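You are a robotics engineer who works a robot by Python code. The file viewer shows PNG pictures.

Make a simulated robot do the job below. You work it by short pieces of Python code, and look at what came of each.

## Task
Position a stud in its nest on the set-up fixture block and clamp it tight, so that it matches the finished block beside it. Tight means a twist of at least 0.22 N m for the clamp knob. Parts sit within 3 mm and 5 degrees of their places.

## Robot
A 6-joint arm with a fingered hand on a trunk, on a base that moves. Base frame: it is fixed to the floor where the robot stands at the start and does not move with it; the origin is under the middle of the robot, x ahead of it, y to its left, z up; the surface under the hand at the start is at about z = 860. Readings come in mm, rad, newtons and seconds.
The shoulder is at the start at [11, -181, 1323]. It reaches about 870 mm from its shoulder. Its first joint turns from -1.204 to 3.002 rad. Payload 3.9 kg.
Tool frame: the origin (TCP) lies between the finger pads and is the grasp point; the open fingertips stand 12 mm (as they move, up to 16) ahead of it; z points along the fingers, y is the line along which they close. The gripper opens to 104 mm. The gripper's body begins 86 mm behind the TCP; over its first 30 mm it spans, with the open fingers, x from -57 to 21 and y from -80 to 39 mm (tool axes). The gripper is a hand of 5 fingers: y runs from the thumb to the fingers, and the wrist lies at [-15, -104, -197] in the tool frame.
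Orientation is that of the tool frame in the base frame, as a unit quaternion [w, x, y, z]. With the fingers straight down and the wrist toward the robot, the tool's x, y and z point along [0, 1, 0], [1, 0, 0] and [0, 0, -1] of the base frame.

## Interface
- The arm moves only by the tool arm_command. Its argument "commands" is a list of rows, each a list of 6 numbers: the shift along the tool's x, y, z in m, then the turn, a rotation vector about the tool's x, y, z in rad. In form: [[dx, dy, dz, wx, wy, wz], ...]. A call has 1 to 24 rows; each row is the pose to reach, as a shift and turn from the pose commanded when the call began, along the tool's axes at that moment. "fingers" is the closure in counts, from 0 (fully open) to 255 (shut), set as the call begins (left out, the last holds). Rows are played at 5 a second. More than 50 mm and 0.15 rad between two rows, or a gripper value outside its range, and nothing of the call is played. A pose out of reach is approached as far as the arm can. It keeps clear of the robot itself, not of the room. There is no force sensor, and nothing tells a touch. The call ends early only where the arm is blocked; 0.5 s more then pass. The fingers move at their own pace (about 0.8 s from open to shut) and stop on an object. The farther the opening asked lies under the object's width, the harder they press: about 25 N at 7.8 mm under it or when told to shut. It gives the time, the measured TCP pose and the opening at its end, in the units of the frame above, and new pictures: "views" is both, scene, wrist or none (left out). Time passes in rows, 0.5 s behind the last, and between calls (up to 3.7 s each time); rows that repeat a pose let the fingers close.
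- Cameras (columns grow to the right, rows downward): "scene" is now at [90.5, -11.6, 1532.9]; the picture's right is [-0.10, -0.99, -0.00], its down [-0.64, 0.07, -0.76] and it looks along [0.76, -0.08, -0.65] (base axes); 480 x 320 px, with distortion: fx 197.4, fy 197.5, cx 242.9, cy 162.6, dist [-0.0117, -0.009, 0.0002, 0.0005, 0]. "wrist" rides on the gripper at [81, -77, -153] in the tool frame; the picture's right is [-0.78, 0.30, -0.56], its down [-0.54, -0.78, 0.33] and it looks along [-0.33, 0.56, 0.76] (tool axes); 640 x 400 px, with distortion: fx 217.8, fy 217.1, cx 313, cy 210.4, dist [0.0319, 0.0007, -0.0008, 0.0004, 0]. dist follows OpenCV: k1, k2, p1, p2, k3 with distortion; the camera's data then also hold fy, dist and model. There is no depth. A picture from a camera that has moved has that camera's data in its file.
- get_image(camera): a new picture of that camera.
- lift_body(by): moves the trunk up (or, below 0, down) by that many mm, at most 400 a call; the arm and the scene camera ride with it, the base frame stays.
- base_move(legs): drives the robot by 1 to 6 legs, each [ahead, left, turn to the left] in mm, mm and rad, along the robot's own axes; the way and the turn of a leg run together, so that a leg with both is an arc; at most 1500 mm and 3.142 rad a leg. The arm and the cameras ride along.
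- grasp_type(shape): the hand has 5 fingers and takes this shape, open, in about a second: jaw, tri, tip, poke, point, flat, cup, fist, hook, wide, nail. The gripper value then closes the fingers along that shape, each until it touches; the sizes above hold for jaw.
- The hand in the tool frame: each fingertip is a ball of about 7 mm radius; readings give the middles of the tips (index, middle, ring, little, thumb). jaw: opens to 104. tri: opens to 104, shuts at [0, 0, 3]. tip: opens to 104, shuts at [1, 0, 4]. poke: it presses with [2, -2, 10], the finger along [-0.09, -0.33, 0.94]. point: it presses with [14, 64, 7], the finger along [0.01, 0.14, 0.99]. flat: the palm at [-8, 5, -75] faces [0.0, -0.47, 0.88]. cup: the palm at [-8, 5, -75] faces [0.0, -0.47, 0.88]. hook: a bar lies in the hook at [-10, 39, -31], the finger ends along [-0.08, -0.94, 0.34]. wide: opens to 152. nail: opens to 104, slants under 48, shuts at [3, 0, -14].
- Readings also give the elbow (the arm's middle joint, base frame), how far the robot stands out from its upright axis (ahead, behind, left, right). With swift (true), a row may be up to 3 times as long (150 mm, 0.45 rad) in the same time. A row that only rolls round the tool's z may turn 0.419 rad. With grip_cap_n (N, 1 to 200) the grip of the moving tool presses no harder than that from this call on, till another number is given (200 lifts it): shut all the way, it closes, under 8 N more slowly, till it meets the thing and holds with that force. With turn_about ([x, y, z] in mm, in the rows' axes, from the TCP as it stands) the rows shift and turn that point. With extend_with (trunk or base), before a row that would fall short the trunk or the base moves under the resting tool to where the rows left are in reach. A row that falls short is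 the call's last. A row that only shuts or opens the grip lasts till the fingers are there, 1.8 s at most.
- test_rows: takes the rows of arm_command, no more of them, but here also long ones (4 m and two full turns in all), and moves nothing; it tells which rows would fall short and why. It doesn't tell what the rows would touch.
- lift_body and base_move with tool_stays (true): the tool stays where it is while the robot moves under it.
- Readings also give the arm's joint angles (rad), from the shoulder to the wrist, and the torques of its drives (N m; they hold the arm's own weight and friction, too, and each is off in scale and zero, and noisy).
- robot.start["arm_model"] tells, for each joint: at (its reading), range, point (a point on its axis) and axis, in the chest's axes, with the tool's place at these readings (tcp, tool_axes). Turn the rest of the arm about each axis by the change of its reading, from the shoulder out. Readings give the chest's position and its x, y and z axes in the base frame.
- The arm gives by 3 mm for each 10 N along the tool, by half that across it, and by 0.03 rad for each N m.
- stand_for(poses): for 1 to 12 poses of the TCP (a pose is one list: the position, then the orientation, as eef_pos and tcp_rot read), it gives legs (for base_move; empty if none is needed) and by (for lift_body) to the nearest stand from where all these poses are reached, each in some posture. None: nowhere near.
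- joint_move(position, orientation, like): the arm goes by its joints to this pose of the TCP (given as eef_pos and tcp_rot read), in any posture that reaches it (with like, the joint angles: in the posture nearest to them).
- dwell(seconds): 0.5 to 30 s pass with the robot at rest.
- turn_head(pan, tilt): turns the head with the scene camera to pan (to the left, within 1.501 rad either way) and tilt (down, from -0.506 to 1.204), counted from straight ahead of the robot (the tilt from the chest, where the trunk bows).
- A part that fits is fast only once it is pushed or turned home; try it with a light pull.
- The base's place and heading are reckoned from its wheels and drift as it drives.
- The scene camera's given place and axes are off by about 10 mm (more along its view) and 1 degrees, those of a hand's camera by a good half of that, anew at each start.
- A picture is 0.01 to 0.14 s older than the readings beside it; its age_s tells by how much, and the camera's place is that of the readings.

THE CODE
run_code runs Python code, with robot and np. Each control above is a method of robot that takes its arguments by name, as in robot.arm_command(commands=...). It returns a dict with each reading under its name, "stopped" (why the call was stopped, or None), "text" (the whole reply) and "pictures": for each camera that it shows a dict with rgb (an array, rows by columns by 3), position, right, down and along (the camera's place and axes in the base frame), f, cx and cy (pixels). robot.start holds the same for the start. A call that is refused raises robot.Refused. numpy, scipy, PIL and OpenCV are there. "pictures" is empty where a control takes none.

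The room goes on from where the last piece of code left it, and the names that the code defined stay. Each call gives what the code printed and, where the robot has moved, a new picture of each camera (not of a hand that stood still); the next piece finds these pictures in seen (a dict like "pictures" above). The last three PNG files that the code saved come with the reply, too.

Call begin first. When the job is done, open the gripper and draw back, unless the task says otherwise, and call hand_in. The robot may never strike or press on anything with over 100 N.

Request:
begin()

```text
The code runs in /workdir/runs/start0.
clock: 0.0
eef_pos: [602.0, -101.4, 1227.2]
tcp_rot: [-0.001, 0.707, 0.708, 0.0]
finger_gap: 103.7
shape: jaw
fingertips: [[5.6, 57.6, 2.8], [-11.6, 59.3, 3.6], [-29.0, 58.9, -0.2], [-43.1, 56.7, -18.0], [0.2, -59.3, 2.5]]
joint angles: [1.056, -0.333, 0.0, 1.475, -0.321, -1.887, 0.033]
joint torques: [13.29, -1.63, 0.59, 3.79, -0.46, 0.61, 0.15]
elbow: [299.8, -72.3, 1196.8]
trunk travel left (down, up): [-425.0, 32.0]
robot x, y, heading: [2.6, -1.7, -0.001]
stands out: [678.0, 284.0, 284.0, 284.0]
chest position: [-26.7, -1.4, 1321.9]
chest axes: [[1.0, 0.0, -0.0052], [0.0, 1.0, 0.0012], [0.0052, -0.0012, 1.0]]
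head pan, tilt: [-0.101, 0.696]
at 0 s; pictures: scene, wrist
```

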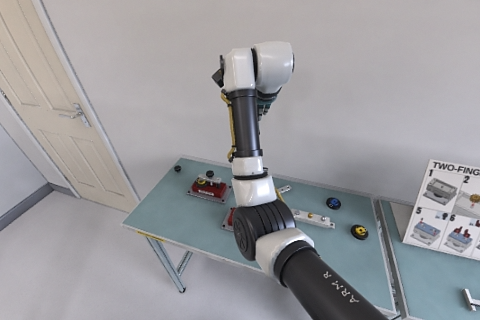

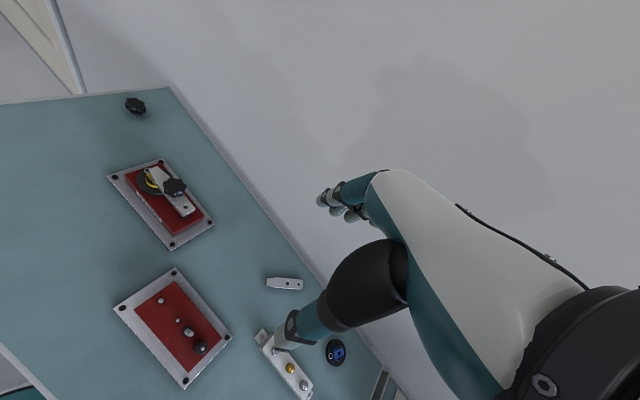

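```python
import cv2, json
from PIL import Image
print({k:(v if k!='pictures' else None) for k,v in robot.start.items()})
for c,p in robot.start['pictures'].items():
    print(c,{k:v for k,v in p.items() if k!='rgb'})
    Image.fromarray(p['rgb']).resize((p['rgb'].shape[1]*3,p['rgb'].shape[0]*3),Image.LANCZOS).save(c+'_big.png')
```

```text
{'stopped': None, 'text': 'clock: 0.0\neef_pos: [602.0, -101.4, 1227.2]\ntcp_rot: [-0.001, 0.707, 0.708, 0.0]\nfinger_gap: 103.7\nshape: jaw\nfingertips: [[5.6, 57.6, 2.8], [-11.6, 59.3, 3.6], [-29.0, 58.9, -0.2], [-43.1, 56.7, -18.0], [0.2, -59.3, 2.5]]\njoint angles: [1.056, -0.333, 0.0, 1.475, -0.321, -1.887, 0.033]\njoint torques: [13.29, -1.63, 0.59, 3.79, -0.46, 0.61, 0.15]\nelbow: [299.8, -72.3, 1196.8]\ntrunk travel left (down, up): [-425.0, 32.0]\nrobot x, y, heading: [2.6, -1.7, -0.001]\nstands out: [678.0, 284.0, 284.0, 284.0]\nchest position: [-26.7, -1.4, 1321.9]\nchest axes: [[1.0, 0.0, -0.0052], [0.0, 1.0, 0.0012], [0.0052, -0.0012, 1.0]]\nhead pan, tilt: [-0.101, 0.696]', 'clock': 0.0, 'eef_pos': [602.0, -101.4, 1227.2], 'tcp_rot': [-0.001, 0.707, 0.708, 0.0], 'finger_gap': 103.7, 'shape': 'jaw', 'fingertips': [[5.6, 57.6, 2.8], [-11.6, 59.3, 3.6], [-29.0, 58.9, -0.2], [-43.1, 56.7, -18.0], [0.2, -59.3, 2.5]], 'joint angles': [1.056, -0.333, 0.0, 1.475, -0.321, -1.887, 0.033], 'joint torques': [13.29, -1.63, 0.59, 3.79, -0.46, 0.61, 0.15], 'elbow': [299.8, -72.3, 1196.8], 'trunk travel left (down, up)': [-425.0, 32.0], 'robot x, y, heading': [2.6, -1.7, -0.001], 'stands out': [678.0, 284.0, 284.0, 284.0], 'chest position': [-26.7, -1.4, 1321.9], 'chest axes': [[1.0, 0.0, -0.0052], [0.0, 1.0, 0.0012], [0.0052, -0.0012, 1.0]], 'head pan, tilt': [-0.101, 0.696], 'pictures': None, 'arm_model': {'at': [1.0561, -0.33301, 0.0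, 1.4748, -0.32132, -1.886, 0.03281], 'range': [[-1.15192, 2.96706], [-0.40143, 2.56563], [0.0, 0.0], [0.03491, 2.51327], [-2.86234, 2.86234], [-2.00713, 2.00713], [-3.00197, 3.00197]], 'point': [[37.7, -110.0, 1.2], [37.7, -179.7, 1.3], [119.5, -147.3, -44.8], [324.9, -71.7, -126.3], [403.0, -58.9, -62.8], [521.5, -113.9, 108.0], [554.9, -114.0, 64.3]], 'axis': [[0.0, -1.0, 0.0012], [-0.4908, -0.001, -0.8713], [0.0, 0.0, 0.0], [0.2848, -0.9453, -0.1593], [0.5675, 0.0323, 0.8228], [0.0261, -0.9994, 0.0212], [0.6065, -0.001, -0.7951]], 'slides': [False, False, False, False, False, False, False], 'tcp': [627.1, -99.2, -88.6], 'tool_axes': [[0.0, 1.0, -0.0013], [1.0, 0.0, 0.0059], [0.0059, -0.0013, -1.0]]}}
scene {'position': array([  90.5,  -11.6, 1532.9]), 'right': array([-1.012e-01, -9.949e-01, -7.000e-04]), 'down': array([-0.6424,  0.0658, -0.7635]), 'along': array([ 0.7596, -0.0768, -0.6458]), 'f': 197.4, 'cx': 242.9, 'cy': 162.6, 'fy': 197.5, 'dist': array([-0.0117, -0.009 ,  0.0002,  0.0005,  0.    ]), 'model': 'radial', 'age_s': 0.038}
wrist {'position': array([ 527.,  -19., 1381.]), 'right': array([ 0.2976, -0.7766,  0.5552]), 'down': array([-0.7765, -0.5353, -0.3326]), 'along': array([ 0.5555, -0.3322, -0.7623]), 'f': 217.8, 'cx': 313.0, 'cy': 210.4, 'fy': 217.1, 'dist': array([ 0.0319,  0.0007, -0.0008,  0.0004,  0.    ]), 'model': 'radial', 'age_s': 0.052}
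at 0 s; pictures: scene_big.png, wrist_big.png
```

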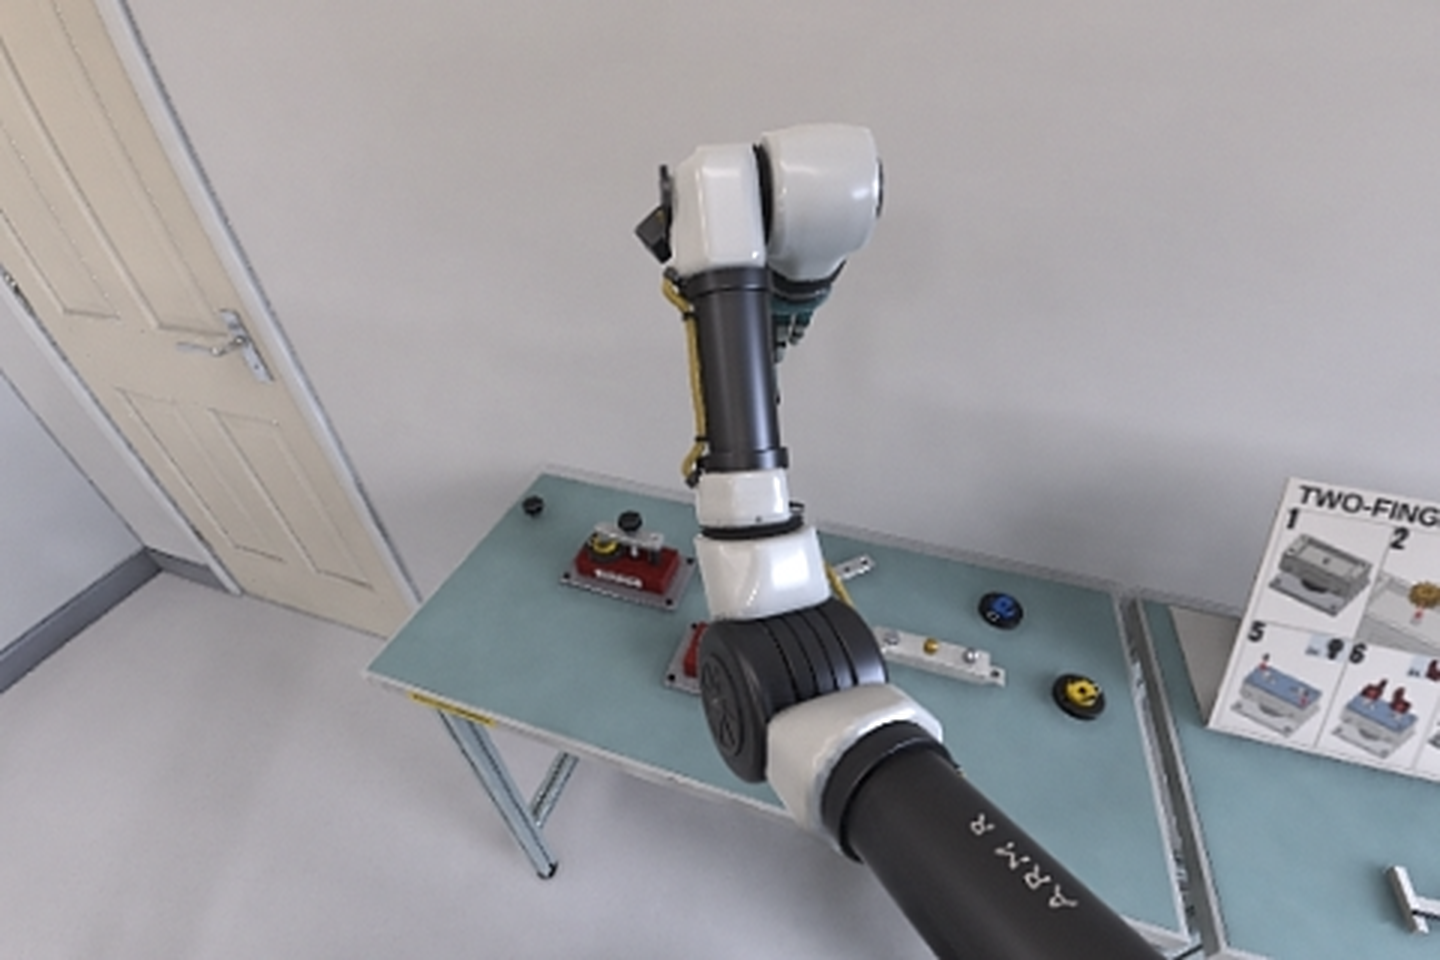

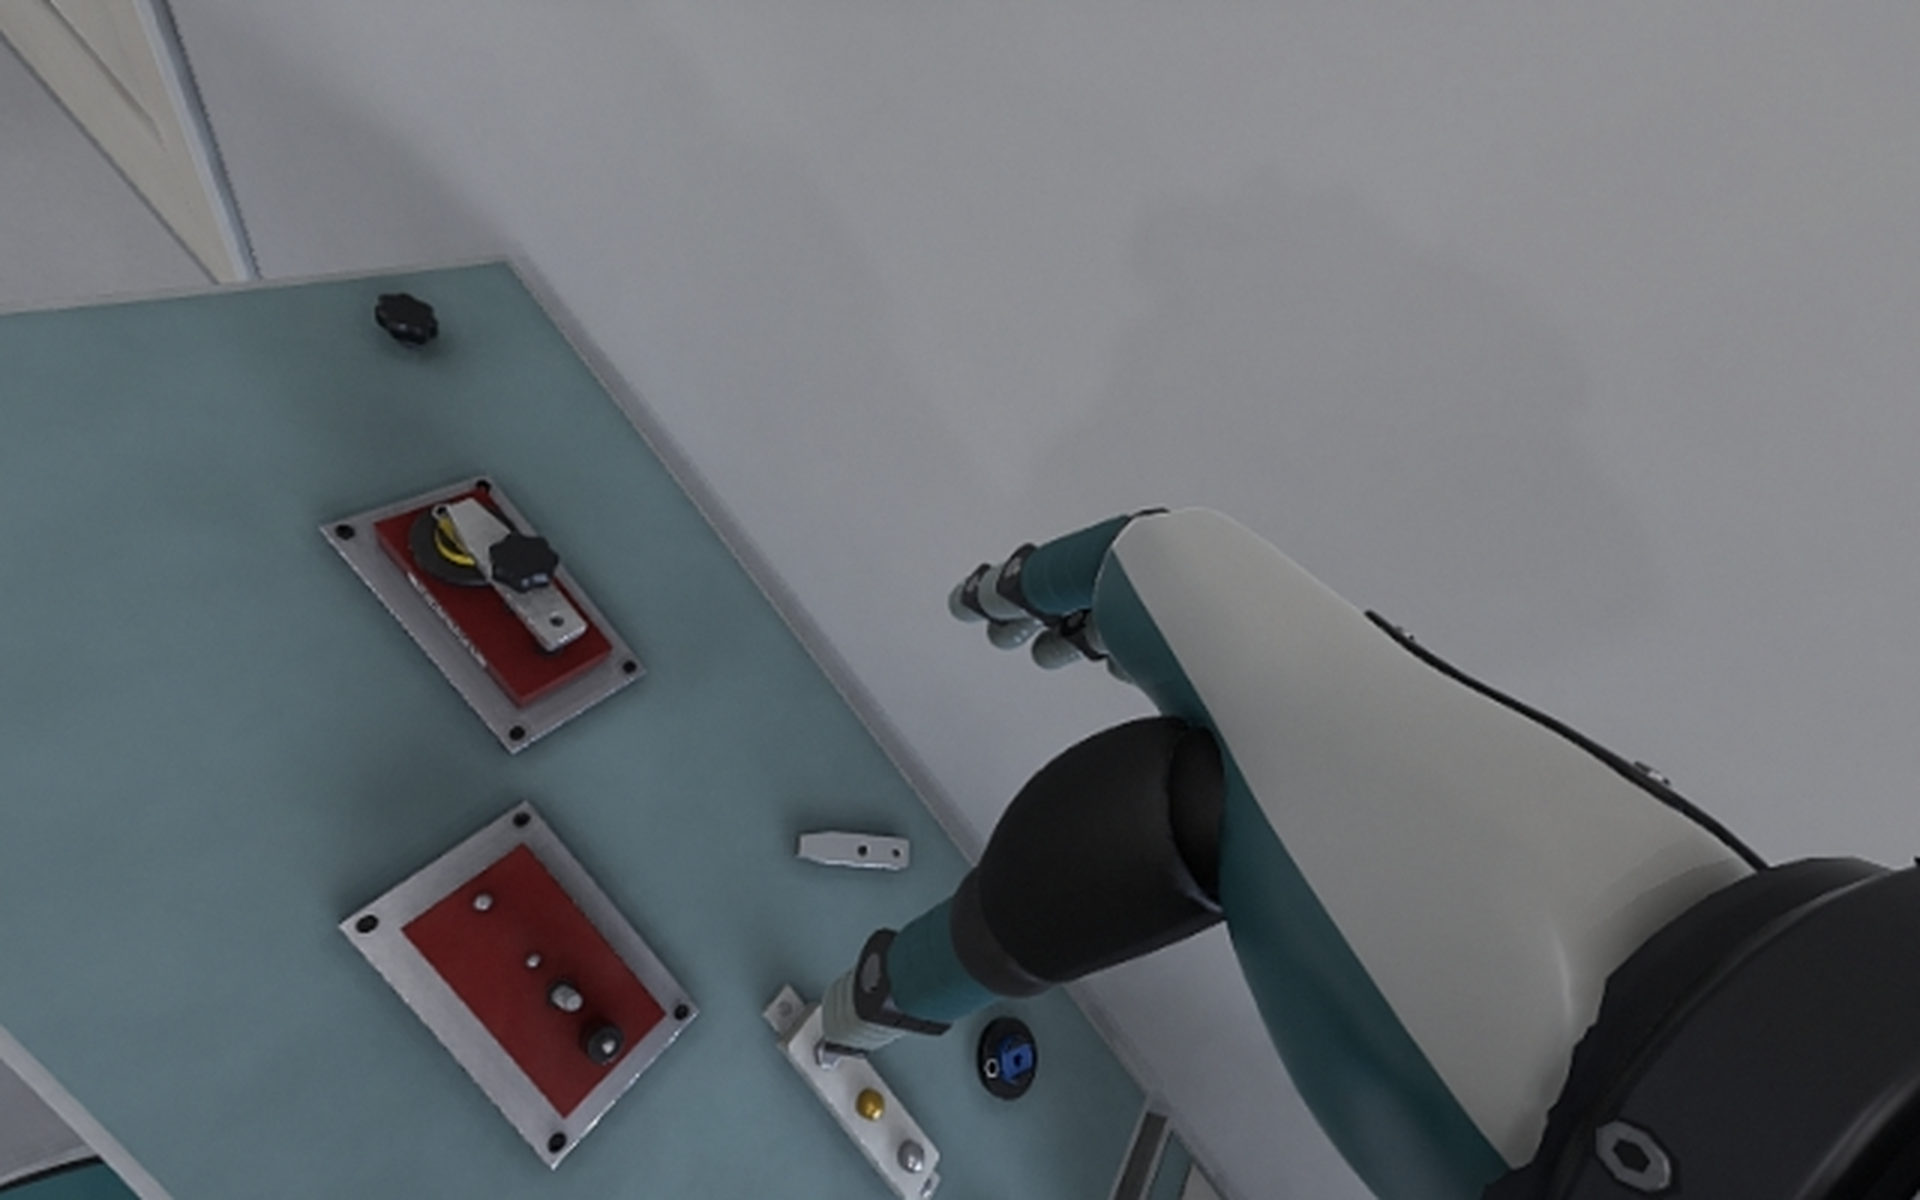

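```python
from scipy.spatial.transform import Rotation as Rot, Slerp
from PIL import ImageDraw
np.set_printoptions(precision=3,suppress=True,linewidth=160)
def q2R(q): return Rot.from_quat([q[1],q[2],q[3],q[0]]).as_matrix()
def R2q(R):
    q=Rot.from_matrix(R).as_quat(); return [float(q[3]),float(q[0]),float(q[1]),float(q[2])]
def Kof(p): return np.array([[p['f'],0,p['cx']],[0,p['fy'],p['cy']],[0,0,1.]])
def camR(p):
    M=np.array([p['right'],p['down'],p['along']]).T
    u,s,vt=np.linalg.svd(M); return u@vt
def ray(p,u,v):
    n=cv2.undistortPointsIter(np.array([[[u,v]]],float),Kof(p),np.array(p['dist']),None,None,(3,50,1e-9))[0,0]
    d=camR(p)@np.array([n[0],n[1],1.]); return d/np.linalg.norm(d)
def onz(p,u,v,z):
    d=ray(p,u,v); o=np.array(p['position']); return o+d*(z-o[2])/d[2]
def proj(p,X):
    X=np.atleast_2d(np.array(X,float)); Xc=(X-p['position'])@camR(p)
    return cv2.projectPoints(Xc,np.zeros(3),np.zeros(3),Kof(p),np.array(p['dist']))[0][:,0]
def tri(obs):
    A=np.zeros((3,3));b=np.zeros(3)
    for p,u,v in obs:
        d=ray(p,u,v);M=np.eye(3)-np.outer(d,d);A+=M;b+=M@np.array(p['position'])
    X=np.linalg.solve(A,b)
    return X,[np.round(proj(p,X)[0]-[u,v],1).tolist() for p,u,v in obs]
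def crop(p,box,s=6,name='crop.png',grid=10,gain=1.0):
    im=p['rgb'] if isinstance(p,dict) else p
    x0,y0,x1,y1=[int(v) for v in box]
    x0=max(x0,0);y0=max(y0,0);x1=min(x1,im.shape[1]);y1=min(y1,im.shape[0])
    c=im[y0:y1,x0:x1]
    if gain!=1.0: c=(255*(c/255.)**(1/gain)).astype(np.uint8)
    I=Image.fromarray(c).resize(((x1-x0)*s,(y1-y0)*s),Image.BICUBIC)
    d=ImageDraw.Draw(I)
    if grid:
        for x in range((x0//grid+1)*grid,x1,grid):
            X=(x-x0+.5)*s; d.line([X,0,X,6],fill=(255,255,0)); d.text((X-8,8),str(x),fill=(255,255,0))
        for y in range((y0//grid+1)*grid,y1,grid):
            Y=(y-y0+.5)*s; d.line([0,Y,6,Y],fill=(255,255,0)); d.text((8,Y-5),str(y),fill=(255,255,0))
    I.save(name); return I
S0=robot.start['pictures']['scene'];W0=robot.start['pictures']['wrist']
def b3(u,v): return (u+.5)/3-.5,(v+.5)/3-.5
for n,(u,v,z) in dict(knob=(407,318,885),fin_c1=(344,531,868),fin_c2=(483,486,868),fin_c3=(630,667,868),fin_c4=(516,733,868),s1=(521,819,868),s2=(366,923,868),s3=(681,1012,868),s4=(557,1142,868),strap=(855,850,870),blue=(1008,1057,870),gold=(870,1103,890),silv=(910,1155,890)).items():
    print(n,onz(W0,*b3(u,v),z))
for n,(u,v,z) in dict(knob=(533,505,885),blue=(1000,610,870),yellow=(1079,695,870),gold=(931,646,890),silv=(970,656,890),silv0=(890,638,890),tc1=(365,672,860),tc2=(545,468,860),tc3=(1125,595,860),tc4=(1190,935,860)).items():
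    print('S',n,onz(S0,*b3(u,v),z))
print(tri([(S0,*b3(533,503)),(W0,*b3(407,316))]))
print(tri([(S0,*b3(931,646)),(W0,*b3(870,1103))]))
print(tri([(S0,*b3(1000,610)),(W0,*b3(1008,1057))]))
```

```text
knob [850.536 234.573 885.   ]
fin_c1 [700.523 167.869 868.   ]
fin_c2 [776.922 134.386 868.   ]
fin_c3 [711.116 -16.341 868.   ]
fin_c4 [634.954  17.61  868.   ]
s1 [589.677 -15.875 868.   ]
s2 [513.481  17.653 868.   ]
s3 [ 523.703 -166.433  868.   ]
s4 [ 447.629 -133.328  868.   ]
strap [ 666.515 -240.595  870.   ]
blue [ 574.623 -439.491  870.   ]
gold [ 513.546 -312.021  890.   ]
silv [ 494.209 -355.311  890.   ]
S knob [844.606 237.336 885.   ]
S blue [ 570.766 -439.891  870.   ]
S yellow [ 434.776 -479.108  870.   ]
S gold [ 510.331 -313.051  890.   ]
S silv [ 490.722 -356.81   890.   ]
S silv0 [ 527.719 -264.479  890.   ]
S tc1 [564.508 416.305 860.   ]
S tc2 [975.598 240.386 860.   ]
S tc3 [ 584.662 -641.138  860.   ]
S tc4 [ 189.359 -457.639  860.   ]
(array([856.723, 239.81 , 878.392]), [[0.1, 0.1], [-0.3, -0.4]])
(array([ 513.439, -315.149,  885.106]), [[-0.0, 0.0], [0.1, 0.0]])
(array([ 575.089, -443.889,  864.266]), [[0.0, -0.0], [-0.1, -0.0]])
at 0 s; pictures: none, as the robot has not moved
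```

```python
class St: pass
G=St(); G.last=robot.start; G.log=[]
def upd(r):
    G.last=r; G.log.append(r); return r
def P(): return np.array(G.last['eef_pos'],float)
def RR(): return q2R(G.last['tcp_rot'])
def show(r=None):
    r=r or G.last
    print('t',r['clock'],'pos',r['eef_pos'],'q',r['tcp_rot'],'gap',r['finger_gap'],'stop',r['stopped'],'\n  J',r['joint angles'],'T',r['joint torques'])
Rdown=np.array([[0,1,0],[1,0,0],[0,0,-1.]]).T
def Rz(a): return Rot.from_euler('z',a,degrees=True).as_matrix()
def Rax(ax,a): 
    ax=np.array(ax,float); return Rot.from_rotvec(ax/np.linalg.norm(ax)*np.radians(a)).as_matrix()
def mkrows(p1,R1,p0=None,R0=None,step=40,astep=0.13,n=None):
    p0=P() if p0 is None else p0; R0=RR() if R0 is None else R0
    d=R0.T@(np.array(p1,float)-p0); w=Rot.from_matrix(R0.T@R1).as_rotvec()
    n=n or max(1,int(np.ceil(max(np.linalg.norm(d)/step,np.linalg.norm(w)/astep))))
    return [list(map(float,np.r_[d*k/n/1000,w*k/n])) for k in range(1,n+1)]
def goto(p1,R1=None,step=40,astep=0.13,hold=0,verbose=True,**kw):
    R1=RR() if R1 is None else R1
    while True:
        rows=mkrows(p1,R1,step=step,astep=astep)
        if len(rows)+hold>24:
            r=upd(robot.arm_command(commands=rows[:22],**{k:v for k,v in kw.items() if k!='views'}))
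            if r['stopped']: show(); return r
        else: break
    r=upd(robot.arm_command(commands=rows+[rows[-1]]*hold,**kw))
    if verbose: show()
    return r
def test(p1,R1):
    r=robot.test_rows(commands=mkrows(p1,R1,n=8)); print(r['text'])
def pic(c='wrist'):
    r=robot.get_image(camera=c); p=r['pictures'][c]; p['tcp']=P(); p['R']=RR(); p['J']=G.last['joint angles']; return p
test([640,-10,1060],Rdown)
test([680,20,1040],Rdown)
r=goto([640,-10,1060],Rdown)
print(r['text'])
W1=pic(); S1=pic('scene')
```

```text
would fall short: row 2, 3, 4, 5, 6, 7, 8 (row 2: the arm would meet the robot's body; short by 25.0 mm and 0.0 rad; no clear posture reaches the last pose from here; it does with the base 0.0 mm ahead and 100.0 to the left; it does with the tool turned by [0.524, 0.0, 0.0] rad about the base axes; with extend_with the robot looks for a place from which the rows are in reach)
fingertips at the last pose, as now bent (base frame): [[697.0, -4.0, 1059.0], [698.0, -21.0, 1058.0], [698.0, -38.0, 1063.0], [696.0, -53.0, 1082.0], [580.0, -10.0, 1060.0]]
would fall short: row 2, 3, 4, 5, 6, 7, 8 (row 2: the arm would meet the robot's body; short by 32.0 mm and 0.0 rad; no clear posture reaches the last pose from here; it does with the base 0.0 mm ahead and 100.0 to the left; it does with the tool turned by [0.524, 0.0, 0.0] rad about the base axes; with extend_with the robot looks for a place from which the rows are in reach)
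fingertips at the last pose, as now bent (base frame): [[737.0, 26.0, 1039.0], [738.0, 9.0, 1038.0], [738.0, -8.0, 1043.0], [736.0, -23.0, 1062.0], [620.0, 20.0, 1040.0]]
t 0.8 pos [605.8, -91.4, 1208.6] q [-0.001, 0.707, 0.708, 0.0] gap 103.7 stop None 
  J [1.019, -0.358, 0.0, 1.463, -0.344, -1.838, 0.04] T [12.79, -1.46, 0.02, 4.35, -0.41, 0.54, 0.1]
clock: 0.8
eef_pos: [605.8, -91.4, 1208.6]
tcp_rot: [-0.001, 0.707, 0.708, 0.0]
finger_gap: 103.7
shape: jaw
fingertips: [[5.6, 57.6, 2.8], [-11.6, 59.3, 3.6], [-29.0, 58.9, -0.2], [-43.1, 56.7, -18.0], [0.2, -59.3, 2.5]]
joint angles: [1.019, -0.358, 0.0, 1.463, -0.344, -1.838, 0.04]
joint torques: [12.79, -1.46, 0.02, 4.35, -0.41, 0.54, 0.1]
elbow: [291.1, -64.2, 1185.2]
out of reach, approached as far as the arm can: row 1 (row 1: the arm would meet the robot's body; short by 18.0 mm and 0.0 rad)
joints allow a turn about the tool's z of: [0.0, -1.047]
trunk travel left (down, up): [-425.0, 32.0]
robot x, y, heading: [2.6, -1.7, -0.001]
stands out: [682.0, 284.0, 284.0, 284.0]
chest position: [-26.7, -1.1, 1321.9]
chest axes: [[1.0, 0.0, -0.0052], [0.0, 1.0, 0.001], [0.0052, -0.001, 1.0]]
head pan, tilt: [-0.101, 0.696]
at 1 s; pictures: scene, wrist
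```

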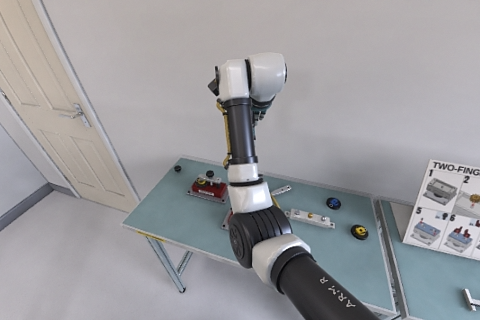

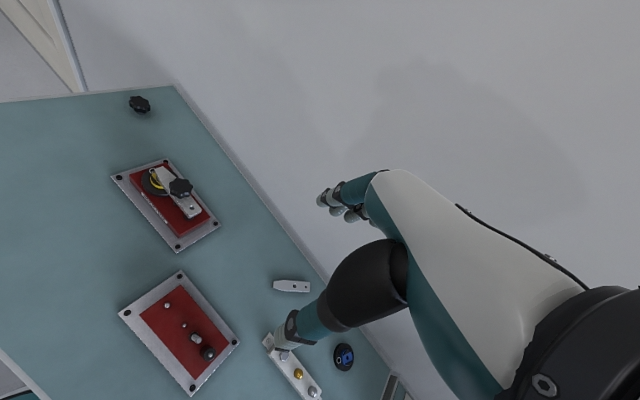

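```python
from scipy.optimize import least_squares
AM=robot.start['arm_model']
q0=np.array(AM['at']);JP=np.array(AM['point'],float);JA=np.array(AM['axis'],float);JR=np.array(AM['range'])
T0p=np.array(AM['tcp'],float);T0R=np.array(AM['tool_axes'],float).T
u,s,vt=np.linalg.svd(T0R);T0R=u@vt
IDX=[0,1,3,4,5,6]
def rod(a,t):
    a=a/np.linalg.norm(a);K=np.array([[0,-a[2],a[1]],[a[2],0,-a[0]],[-a[1],a[0],0]]);return np.eye(3)+np.sin(t)*K+(1-np.cos(t))*K@K
def fk(q,full=False):
    R=np.eye(3);t=np.zeros(3);pts=[];axs=[]
    for i in IDX:
        pts.append(R@JP[i]+t);axs.append(R@JA[i])
        Ri=rod(JA[i],q[i]-q0[i]);ti=JP[i]-Ri@JP[i]
        t=R@ti+t;R=R@Ri
    if full: return R@T0p+t,R@T0R,np.array(pts),np.array(axs)
    return R@T0p+t,R@T0R
def chest(r=None):
    r=r or G.last
    return np.array(r['chest position'],float),np.array(r['chest axes'],float).T
def ik(p,R,qi,ch=None,it=40):
    cp,cR=ch or chest()
    pc=cR.T@(np.array(p,float)-cp);Rc=cR.T@R
    q=np.array(qi,float)
    for k in range(it):
        a,B,pts,axs=fk(q,True)
        e=np.r_[(pc-a)/300,Rot.from_matrix(Rc@B.T).as_rotvec()]
        if np.linalg.norm(e)<1e-4: break
        J=np.vstack([np.cross(axs,a-pts).T/300,axs.T])
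        dq=J.T@np.linalg.solve(J@J.T+1e-4*np.eye(6),e)
        m=np.abs(dq).max()
        if m>0.4:dq*=0.4/m
        q[IDX]+=dq
    ok=np.linalg.norm(e)<2e-3
    marg=min(min(q[i]-JR[i,0],JR[i,1]-q[i]) for i in IDX)
    return q,ok,marg
cp,cR=chest(); a,B=fk(G.last['joint angles']); print(cp+cR@a,P())
qn=np.array(G.last['joint angles'])
def yawrange(p,Rb=Rdown,ch=None,y0=0,qi=None):
    out={}
    for sg in (1,-1):
        q=qn.copy() if qi is None else np.array(qi)
        for y in range(0,181,15):
            q,ok,m=ik(p,Rz(y0+sg*y)@Rb,q,ch)
            if not ok: break
            out[y0+sg*y]=(q.copy(),m)
    return out
for p in [(520,-75,930),(520,-180,930),(520,-300,930),(420,-300,930)]:
    o=yawrange(p);print(p)
    for y in sorted(o):
        if o[y][1]>-0.1: print('  ',y,o[y][0],round(o[y][1],2))
```

```text
[ 603.538  -89.417 1211.602] [ 605.8  -91.4 1208.6]
(520, -75, 930)
   -135 [ 1.041 -0.4    0.     0.318 -0.462 -1.988  2.708] 0.0
   -120 [ 0.878 -0.438  0.     0.568 -0.703 -1.988  2.385] -0.04
   -105 [ 0.747 -0.472  0.     0.759 -0.896 -1.908  2.075] -0.07
   0 [ 0.292 -0.468  0.     1.645 -0.457 -1.28  -0.035] -0.07
   15 [ 0.313 -0.394  0.     1.685 -0.222 -1.366 -0.289] 0.01
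   30 [ 0.35  -0.311  0.     1.688  0.003 -1.467 -0.503] 0.09
   45 [ 0.401 -0.233  0.     1.654  0.208 -1.569 -0.696] 0.17
   60 [ 0.465 -0.17   0.     1.583  0.381 -1.668 -0.888] 0.23
   75 [ 0.542 -0.131  0.     1.477  0.508 -1.768 -1.088] 0.24
   90 [ 0.629 -0.114  0.     1.339  0.58  -1.867 -1.304] 0.14
   105 [ 0.725 -0.118  0.     1.172  0.595 -1.956 -1.537] 0.05
   120 [ 0.829 -0.136  0.     0.975  0.554 -2.023 -1.79 ] -0.02
   135 [ 0.945 -0.164  0.     0.739  0.466 -2.049 -2.063] -0.04
   150 [ 1.115 -0.197  0.     0.377  0.353 -1.979 -2.358] 0.03
(520, -180, 930)
   -165 [ 1.122 -0.164  0.     0.265 -0.14  -2.032  3.031] -0.03
   -150 [ 0.985 -0.206  0.     0.497 -0.349 -2.093  2.745] -0.09
   -135 [ 0.874 -0.243  0.     0.667 -0.551 -2.075  2.446] -0.07
   -120 [ 0.767 -0.275  0.     0.828 -0.726 -2.007  2.149] -0.0
   -105 [ 0.664 -0.302  0.     0.986 -0.856 -1.901  1.863] 0.1
   -90 [ 0.567 -0.324  0.     1.138 -0.93  -1.771  1.589] 0.08
   -75 [ 0.479 -0.338  0.     1.28  -0.942 -1.633  1.32 ] 0.06
   -60 [ 0.405 -0.34   0.     1.411 -0.89  -1.505  1.047] 0.06
   -45 [ 0.349 -0.326  0.     1.526 -0.774 -1.409  0.767] 0.08
   -30 [ 0.312 -0.291  0.     1.625 -0.6   -1.358  0.484] 0.11
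   -15 [ 0.294 -0.234  0.     1.701 -0.385 -1.357  0.214] 0.17
   0 [ 0.294 -0.156  0.     1.75  -0.148 -1.392 -0.028] 0.25
   15 [ 0.309 -0.068  0.     1.766  0.093 -1.446 -0.244] 0.33
   30 [ 0.342  0.018  0.     1.745  0.324 -1.508 -0.449] 0.42
   45 [ 0.394  0.085  0.     1.687  0.525 -1.581 -0.658] 0.43
   60 [ 0.463  0.126  0.     1.593  0.678 -1.673 -0.879] 0.33
   75 [ 0.547  0.138  0.     1.469  0.771 -1.781 -1.112] 0.23
   90 [ 0.641  0.127  0.     1.319  0.799 -1.897 -1.356] 0.11
   105 [ 0.741  0.099  0.     1.146  0.762 -2.002 -1.617] 0.0
   120 [ 0.844  0.06   0.     0.951  0.665 -2.08  -1.898] -0.07
   150 [ 1.073 -0.031  0.     0.466  0.354 -2.076 -2.5  ] -0.07
(520, -300, 930)
   -150 [ 0.976 -0.007  0.     0.517 -0.345 -2.044  2.554] -0.04
   -135 [ 0.852 -0.035  0.     0.729 -0.503 -2.028  2.267] -0.02
   -120 [ 0.744 -0.056  0.     0.909 -0.626 -1.962  1.987] 0.05
   -105 [ 0.644 -0.07   0.     1.075 -0.702 -1.864  1.721] 0.14
   -90 [ 0.553 -0.075  0.     1.227 -0.723 -1.751  1.465] 0.26
   -75 [ 0.473 -0.067  0.     1.366 -0.686 -1.637  1.216] 0.33
   -60 [ 0.404 -0.043  0.     1.488 -0.591 -1.537  0.97 ] 0.36
   -45 [ 0.35   0.     0.     1.591 -0.442 -1.46   0.726] 0.4
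   -30 [ 0.31   0.064  0.     1.672 -0.247 -1.41   0.49 ] 0.47
   -15 [ 0.286  0.146  0.     1.725 -0.019 -1.382  0.264] 0.55
   0 [ 0.28   0.237  0.     1.744  0.226 -1.37   0.041] 0.64
   15 [ 0.296  0.323  0.     1.726  0.47  -1.376 -0.191] 0.63
   30 [ 0.338  0.388  0.     1.668  0.691 -1.413 -0.443] 0.59
   45 [ 0.407  0.422  0.     1.572  0.863 -1.494 -0.709] 0.51
   60 [ 0.5    0.424  0.     1.442  0.968 -1.614 -0.981] 0.39
   75 [ 0.608  0.4    0.     1.283  0.997 -1.754 -1.253] 0.25
   90 [ 0.728  0.359  0.     1.095  0.951 -1.887 -1.536] 0.12
   105 [ 0.86   0.307  0.     0.871  0.833 -1.986 -1.841] 0.02
   120 [ 1.022  0.25   0.     0.562  0.646 -2.007 -2.183] 0.0
(420, -300, 930)
   -105 [ 0.341 -0.092  0.     1.558 -0.779 -1.985  1.576] 0.02
   -90 [ 0.265 -0.101  0.     1.669 -0.78  -1.849  1.341] 0.16
   -75 [ 0.192 -0.093  0.     1.778 -0.723 -1.724  1.113] 0.28
   -60 [ 0.127 -0.061  0.     1.879 -0.608 -1.622  0.892] 0.34
   -45 [ 0.071  0.     0.     1.968 -0.439 -1.548  0.685] 0.4
   -30 [ 0.022  0.096  0.     2.041 -0.224 -1.497  0.501] 0.47
   -15 [-0.019  0.225  0.     2.09   0.024 -1.448  0.344] 0.42
   0 [-0.048  0.374  0.     2.11   0.289 -1.384  0.192] 0.4
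   15 [-0.057  0.517  0.     2.097  0.557 -1.319  0.01 ] 0.42
   30 [-0.033  0.624  0.     2.053  0.815 -1.292 -0.226] 0.46
   45 [ 0.028  0.674  0.     1.98   1.035 -1.342 -0.501] 0.53
   60 [ 0.118  0.67   0.     1.885  1.186 -1.474 -0.778] 0.53
   75 [ 0.222  0.626  0.     1.777  1.258 -1.657 -1.036] 0.35
   90 [ 0.326  0.561  0.     1.667  1.258 -1.858 -1.277] 0.15
   105 [ 0.422  0.485  0.     1.563  1.198 -2.053 -1.517] -0.05
at 1 s; pictures: none, as the robot has not moved
```

```python
r=upd(robot.base_move(legs=[[40,290,0]])); print(r['text'])
test([660,20,1050],Rdown)
```

```text
clock: 3.3
eef_pos: [646.4, 202.3, 1208.5]
tcp_rot: [-0.001, 0.704, 0.71, 0.0]
finger_gap: 103.7
shape: jaw
fingertips: [[5.6, 57.6, 2.8], [-11.6, 59.3, 3.6], [-29.0, 58.9, -0.2], [-43.1, 56.7, -18.0], [0.2, -59.3, 2.5]]
joint angles: [1.019, -0.36, 0.0, 1.457, -0.346, -1.834, 0.042]
joint torques: [13.75, -1.47, -0.25, 4.01, -0.33, 0.52, 0.07]
elbow: [330.6, 224.4, 1184.9]
trunk travel left (down, up): [-425.0, 32.0]
robot x, y, heading: [35.4, 283.0, 0.003]
stands out: [682.0, 298.0, 284.0, 284.0]
chest position: [13.5, 285.0, 1322.6]
chest axes: [[1.0, 0.0084, -0.0053], [-0.0084, 1.0, 0.0002], [0.0053, -0.0001, 1.0]]
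head pan, tilt: [-0.101, 0.696]
every row is in reach
fingertips at the last pose, as now bent (base frame): [[717.0, 26.0, 1049.0], [718.0, 9.0, 1048.0], [718.0, -8.0, 1052.0], [716.0, -23.0, 1071.0], [600.0, 20.0, 1050.0]]
at 3 s; pictures: scene, wrist
```

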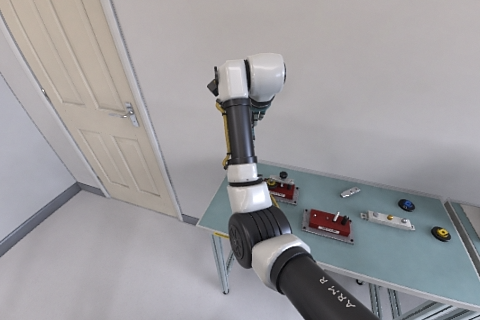

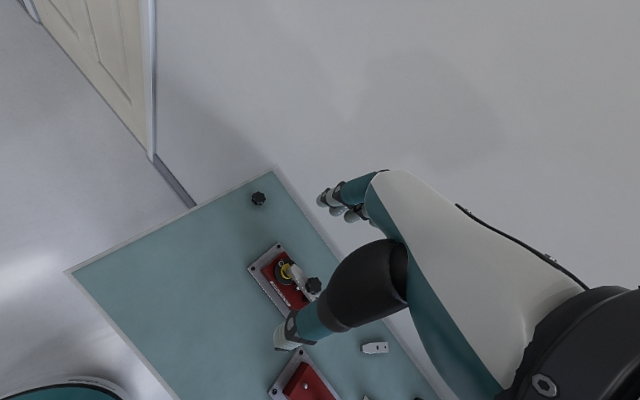

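```python
W2=pic();S2=pic('scene')
r=goto([690,10,1010],Rdown)
W3=pic();S3=pic('scene')
uv=proj(W3,[706,76,900])[0];print(uv)
crop(W3,(uv[0]-100,uv[1]-100,uv[0]+100,uv[1]+100),5,'a.png',gain=1.4)
crop(S2,(280,160,470,260),7,'b.png')
```

```text
t 5.9 pos [689.3, 9.5, 1012.7] q [0.0, 0.707, 0.708, 0.002] gap 103.7 stop None 
  J [0.757, 0.113, 0.0, 1.276, 0.11, -1.382, -0.026] T [13.06, 2.76, -0.25, 5.22, -0.69, 0.59, 0.07]
[221.918 230.575]
at 6 s; pictures: scene, wrist, a.png, b.png
```

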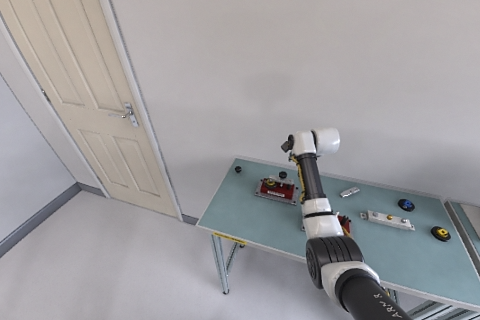

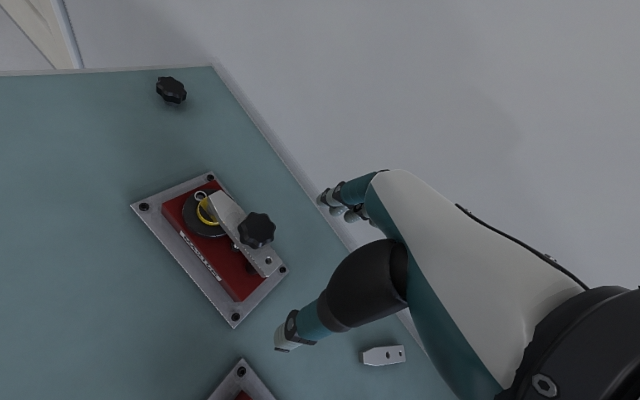

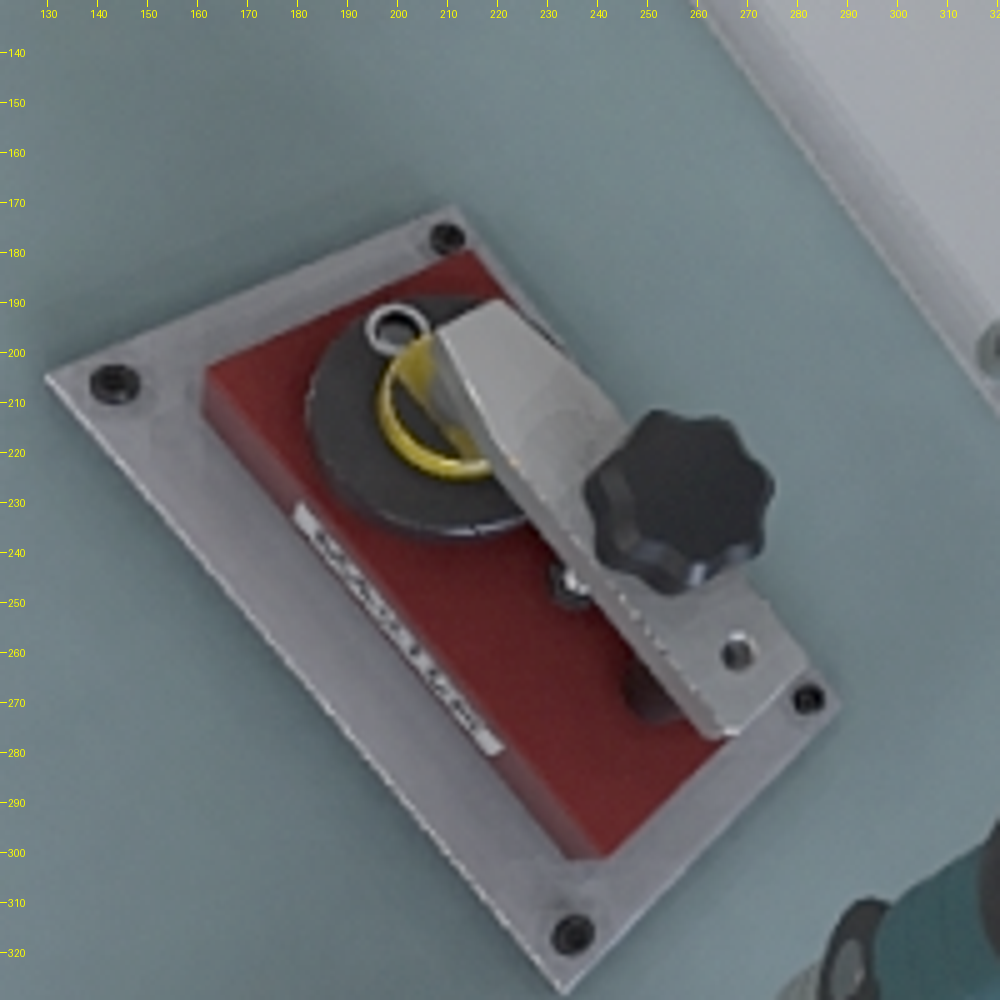

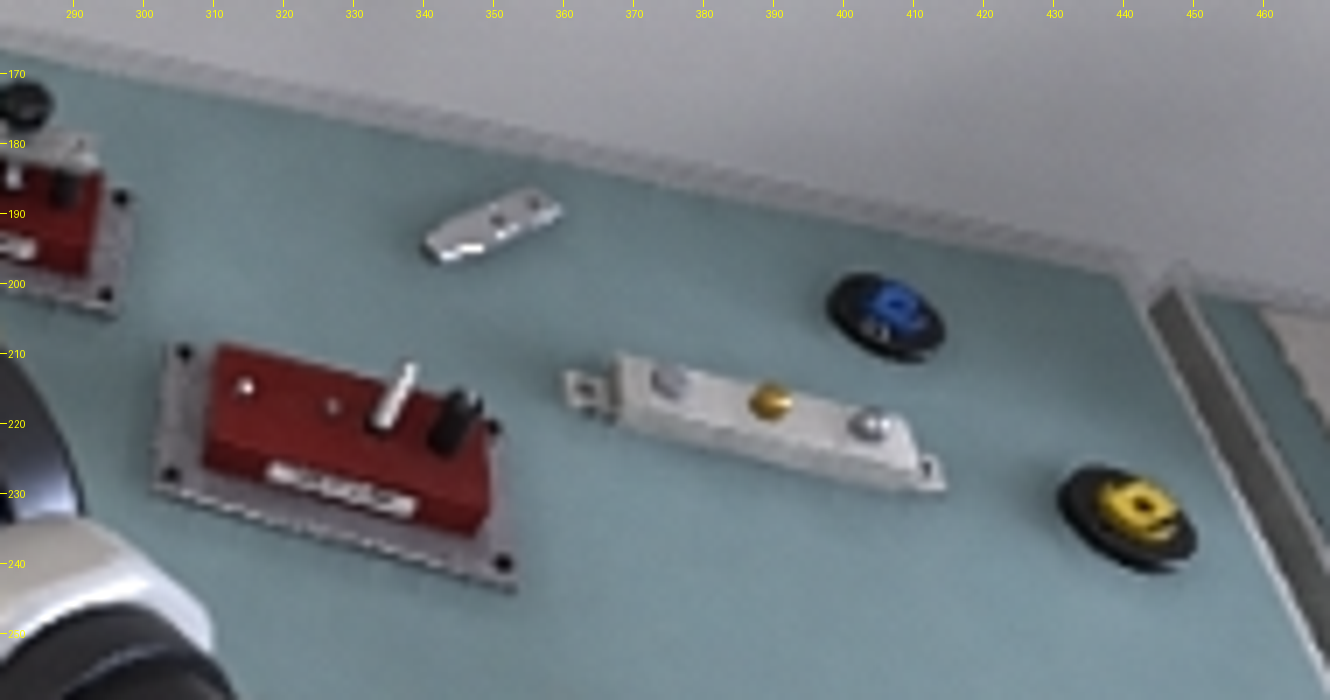

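```python
CAMT=np.array([81,-77,-153.])
CAMRT=RR().T@camR(W3); print(CAMRT, RR().T@(W3['position']-P()))
def fakecam(p,R):
    c=dict(W3);c['position']=np.array(p)+R@CAMT;M=R@CAMRT;c['right'],c['down'],c['along']=M.T;return c
# hand spheres (tool frame): x,y,z,r
HS=np.array([[6,59,3,10],[-11,59,4,10],[-28,60,0,10],[-43,57,-19,10],[0,-60,2,12],[0,-55,-30,16],[0,-45,-60,24],[5,55,-30,14],[-28,55,-35,16],[5,35,-65,22],[-35,35,-70,22],[-15,-15,-100,45],[-15,-60,-145,50],[-15,-104,-197,70],[81,-77,-153,40]],float)
NV=np.array([0.917,-0.40,0]);EV=np.array([0.40,0.917,0])
OBS=[((706,76),(60,100),965),((518,-75),(60,100),950),((855,238),(25,25),895),((510,-313),(20,100),900)]
def clear(p,R,q=None):
    X=np.array(p)+HS[:,:3]@R.T;r=HS[:,3].copy()
    if q is not None:
        cp,cR=chest();a,B,pts,axs=fk(q,True);e=cp+cR@pts[2];w=cp+cR@pts[4]
        F=np.array([e+(w-e)*t for t in np.linspace(0,1,6)]);X=np.vstack([X,F]);r=np.r_[r,[65]*6]
    m=(X[:,2]-r-860).min(); m=min(m,(810-X@NV-r).min())
    for c,h,top in OBS:
        d=X-np.array([c[0],c[1],0]);dd=np.c_[np.maximum(abs(d@NV)-h[0],0),np.maximum(abs(d@EV)-h[1],0),np.maximum(X[:,2]-top,0)]
        m=min(m,(np.linalg.norm(dd,axis=1)-r).min())
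    return m
def infree(uv):
    u,v=uv; return 30<u<600 and 25<v<375 and (u<260 or v<160)
def findview(tgt,cams,qi=None,minclear=25,N=400,seed=0):
    rng=np.random.default_rng(seed);res=[];qi=np.array(G.last['joint angles'] if qi is None else qi)
    for k in range(N):
        cpos=np.array(cams[k%len(cams)],float)
        R=Rz(rng.uniform(-90,60))@Rax([0,1,0],-rng.uniform(0,70))@Rdown@Rax([0,0,1],rng.uniform(-50,50))
        p=cpos-R@CAMT
        if clear(p,R)<minclear: continue
        c=fakecam(p,R)
        if (np.array(tgt)-cpos)@c['along']<30: continue
        uv=proj(c,tgt)[0]
        if not infree(uv): continue
        q,ok,m=ik(p,R,qi)
        if not ok or m<0.12 or q[1]<-0.25: continue
        cl=clear(p,R,q)
        if cl<minclear: continue
        res.append((np.abs(q-qi).max(),p,R,q,cl,uv,cpos))
    res.sort(key=lambda t:t[0]);return res
print(onz(W3,214,211,905))
nest=onz(W3,214,211,905)
for el,dist in [(25,200),(20,200),(25,170),(30,170)]:
    cams=[nest+dist*(np.cos(np.radians(el))*(Rz(a)@-NV)+np.array([0,0,np.sin(np.radians(el))])) for a in (-45,-30,-15,0)]
    res=findview(nest,cams,N=1500,minclear=20)
    print(el,dist,len(res))
    for t in res[:3]: print('  ',round(t[0],2),t[1],t[2][:,2],t[3],round(t[4]),t[5],t[6])
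```

```text
[[-0.776 -0.535 -0.333]
 [ 0.296 -0.777  0.556]
 [-0.556  0.333  0.761]] [  81.637  -76.756 -151.588]
[720.248  95.542 905.   ]
25 200 11
   1.71 [630.078  26.583 979.247] [ 0.278 -0.726 -0.629] [ 0.332 -0.185  0.     1.206 -1.603 -0.9    1.004] 20 [156.35  163.919] [578.461 208.597 989.524]
   1.82 [639.272  54.098 980.167] [ 0.183 -0.759 -0.624] [ 0.453 -0.246  0.     0.997 -1.71  -1.092  1.132] 26 [175.055 192.846] [612.553 241.442 989.524]
   1.89 [623.4    24.593 984.826] [ 0.376 -0.725 -0.577] [ 0.294 -0.164  0.     1.193 -1.782 -0.928  1.346] 21 [118.058 194.148] [578.461 208.597 989.524]
20 200 10
   1.85 [635.305  59.473 964.047] [ 0.183 -0.759 -0.624] [ 0.443 -0.248  0.     0.958 -1.738 -1.099  1.188] 21 [197.492 182.486] [608.586 246.816 973.404]
   1.93 [618.177  28.757 968.706] [ 0.376 -0.725 -0.577] [ 0.278 -0.165  0.     1.162 -1.818 -0.936  1.403] 24 [142.399 178.016] [573.238 212.761 973.404]
   1.94 [618.884  28.934 968.593] [ 0.385 -0.722 -0.575] [ 0.277 -0.163  0.     1.16  -1.825 -0.933  1.423] 25 [142.291 180.782] [573.238 212.761 973.404]
25 170 1
   1.91 [629.407  30.205 983.513] [ 0.11  -0.827 -0.551] [ 0.502 -0.209  0.     0.87  -1.798 -1.243  1.278] 22 [120.165 176.063] [628.707 219.557 976.845]
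30 170 3
   1.73 [633.346  25.295 973.503] [ 0.059 -0.753 -0.655] [ 0.525 -0.21   0.     0.907 -1.619 -1.219  1.141] 21 [140.601 168.093] [632.776 214.045 990.   ]
   1.75 [610.845  27.951 961.944] [ 0.053 -0.725 -0.687] [ 0.507 -0.226  0.     0.887 -1.642 -1.339  1.352] 21 [116.489 163.362] [632.776 214.045 990.   ]
   2.05 [ 732.741   56.922 1040.864] [ 0.64  -0.683 -0.351] [ 0.462 -0.034  0.     1.075 -1.94  -0.394  1.117] 26 [ 71.406 287.314] [605.086 187.367 990.   ]
at 6 s; pictures: none, as the robot has not moved
```

```python
for el,dist in [(35,220),(30,220),(25,230)]:
    cams=[nest+dist*(np.cos(np.radians(el))*(Rz(a)@-NV)+np.array([0,0,np.sin(np.radians(el))])) for a in (-30,-15,0,15)]
    res=findview(nest,cams,N=2500,minclear=20)
    print(el,dist,len(res))
    for t in res[:4]: print('  ',round(t[0],2),t[1],t[2][:,2],t[2][:,1],t[3],round(t[4]),t[5],t[6])
    if el==30: resA=res
```

```text
35 220 36
   0.97 [ 690.505    4.804 1033.698] [ 0.651 -0.492 -0.579] [0.752 0.307 0.584] [ 0.336 -0.003  0.     1.482 -0.568 -0.416 -0.062] 21 [101.363 195.898] [ 541.967  122.4   1031.187]
   0.98 [ 717.503   53.87  1050.922] [ 0.813 -0.296 -0.502] [0.577 0.532 0.62 ] [ 0.375  0.009  0.     1.567  0.204 -0.402 -0.831] 36 [101.492 271.003] [ 541.967  122.4   1031.187]
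   0.99 [ 736.146  115.618 1050.616] [ 0.842 -0.196 -0.502] [0.516 0.56  0.647] [ 0.428 -0.082  0.     1.512  0.351 -0.412 -1.012] 34 [126.175 372.217] [ 554.993  167.628 1031.187]
   1.03 [ 717.463   57.346 1060.649] [ 0.85  -0.265 -0.455] [0.523 0.53  0.668] [ 0.362  0.02   0.     1.587  0.311 -0.35  -0.902] 43 [ 77.887 292.478] [ 541.967  122.4   1031.187]
30 220 25
   1.06 [ 707.261   58.883 1044.462] [ 0.85  -0.265 -0.455] [0.523 0.53  0.668] [ 0.321  0.017  0.     1.598  0.333 -0.321 -0.929] 26 [117.391 277.525] [ 531.765  123.937 1015.   ]
   1.13 [ 712.804   77.836 1046.601] [ 0.879 -0.171 -0.445] [0.455 0.579 0.677] [ 0.337  0.05   0.     1.615  0.625 -0.381 -1.159] 28 [122.609 306.999] [ 531.765  123.937 1015.   ]
   1.14 [ 710.694   83.181 1042.875] [ 0.778 -0.423 -0.465] [0.628 0.492 0.603] [ 0.353 -0.139  0.     1.449 -0.415 -0.246 -0.432] 29 [130.666 289.863] [ 545.536  171.753 1015.   ]
   1.37 [645.158  44.848 973.866] [ 0.291 -0.594 -0.75 ] [ 0.848 -0.203  0.489] [ 0.357 -0.212  0.     1.29  -1.262 -0.829  0.669] 22 [203.201 186.161] [ 571.214  214.375 1015.   ]
25 230 25
   1.54 [631.025  53.423 973.595] [ 0.328 -0.631 -0.703] [ 0.813 -0.19   0.55 ] [ 0.293 -0.231  0.     1.311 -1.428 -0.796  0.801] 26 [203.987 182.671] [ 557.193  225.555 1002.202]
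   1.66 [ 652.423   40.401 1040.958] [ 0.598 -0.687 -0.412] [0.739 0.274 0.616] [ 0.227 -0.091  0.     1.443 -1.545 -0.417  0.689] 27 [112.303 195.224] [ 529.099  178.923 1002.202]
   1.66 [626.551  53.397 964.123] [ 0.426 -0.56  -0.711] [ 0.681 -0.319  0.659] [ 0.248 -0.207  0.     1.297 -1.551 -0.779  1.177] 24 [195.927 199.731] [ 557.193  225.555 1002.202]
   1.69 [ 636.718  -14.303 1033.685] [ 0.67  -0.6   -0.437] [0.647 0.182 0.741] [ 0.153  0.108  0.     1.478 -1.582 -0.38   1.121] 26 [ 49.809 163.378] [ 514.032  126.608 1002.202]
at 6 s; pictures: none, as the robot has not moved
```

```python
print(tri([(W3,257.5,229),(W2,314,285)]), tri([(W3,257.5,229),(S3,283,174)]))
def pathcheck(p1,R1,p0=None,R0=None,n=12):
    p0=P() if p0 is None else p0;R0=RR() if R0 is None else R0
    q=np.array(G.last['joint angles']);w=Rot.from_matrix(R0.T@R1).as_rotvec();cl=[];ms=[]
    for t in np.linspace(0,1,n):
        p=p0+(np.array(p1)-p0)*t;R=R0@Rot.from_rotvec(w*t).as_matrix();q,ok,m=ik(p,R,q);cl.append(round(clear(p,R,q)));ms.append(round(m,2) if ok else None)
    print('clear',cl,'marg',ms,q)
t=resA[0];pa,Ra=t[1],t[2]
pathcheck(pa+[0,0,40],Ra)
goto(P()+[0,0,40]);pathcheck(pa+[0,0,30],Ra);test(pa+[0,0,30],Ra)
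```

```text
(array([698.914,  53.503, 972.209]), [[0.6, -0.6], [-0.3, 0.3]]) (array([696.256,  56.089, 977.241]), [[-1.1, -1.1], [0.4, 0.0]])
clear [34, 35, 36, 38, 40, 43, 45, 49, 52, 57, 61, 66] marg [np.float64(0.52), np.float64(0.5), np.float64(0.49), np.float64(0.47), np.float64(0.45), np.float64(0.44), np.float64(0.43), np.float64(0.42), np.float64(0.41), np.float64(0.41), np.float64(0.41), np.float64(0.42)] [ 0.352  0.014  0.     1.673  0.254 -0.423 -0.846]
t 6.6 pos [688.1, 10.1, 1052.3] q [0.0, 0.707, 0.708, 0.001] gap 103.7 stop None 
  J [0.805, 0.117, 0.0, 1.328, 0.11, -1.482, -0.021] T [13.35, 3.52, -0.1, 5.16, -0.41, 0.57, 0.05]
clear [73, 70, 67, 64, 62, 60, 58, 57, 56, 56, 56, 56] marg [np.float64(0.52), np.float64(0.5), np.float64(0.49), np.float64(0.47), np.float64(0.45), np.float64(0.44), np.float64(0.43), np.float64(0.42), np.float64(0.41), np.float64(0.41), np.float64(0.41), np.float64(0.42)] [ 0.344  0.015  0.     1.654  0.271 -0.397 -0.863]
every row is in reach
fingertips at the last pose, as now bent (base frame): [[740.0, 94.0, 1107.0], [743.0, 80.0, 1118.0], [741.0, 68.0, 1130.0], [724.0, 60.0, 1146.0], [679.0, 27.0, 1034.0]]
at 7 s; pictures: scene, wrist
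```

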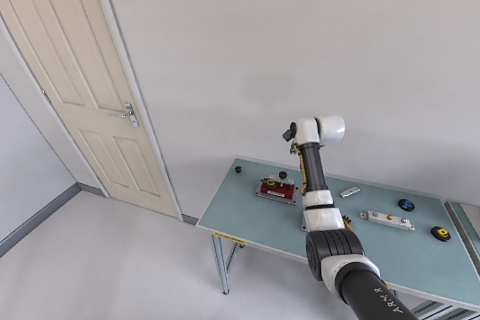

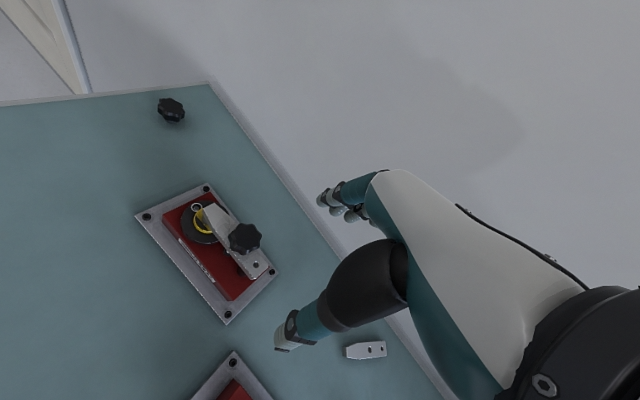

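```python
OBS[0]=((706,72),(60,100),980);OBS[1]=((518,-75),(60,100),968)
W4=pic()
pathcheck(pa+[0,0,15],Ra)
goto(pa+[0,0,15],Ra)
W5=pic();S5=pic('scene')
uv=proj(W5,[715,85,920])[0];print(uv)
crop(W5,(uv[0]-80,uv[1]-80,uv[0]+100,uv[1]+100),6,'a.png',gain=1.4)
```

```text
clear [58, 54, 49, 45, 41, 38, 35, 32, 30, 28, 27, 26] marg [np.float64(0.52), np.float64(0.5), np.float64(0.49), np.float64(0.47), np.float64(0.45), np.float64(0.44), np.float64(0.43), np.float64(0.42), np.float64(0.41), np.float64(0.41), np.float64(0.41), np.float64(0.42)] [ 0.332  0.016  0.     1.626  0.299 -0.358 -0.893]
t 9.2 pos [707.1, 57.5, 1058.1] q [0.502, 0.464, 0.716, 0.139] gap 103.7 stop None 
  J [0.33, 0.009, 0.0, 1.63, 0.283, -0.36, -0.887] T [9.79, 1.01, 0.39, 5.86, -0.51, 0.78, 0.16]
[119.796 293.272]
at 9 s; pictures: scene, wrist, a.png
```

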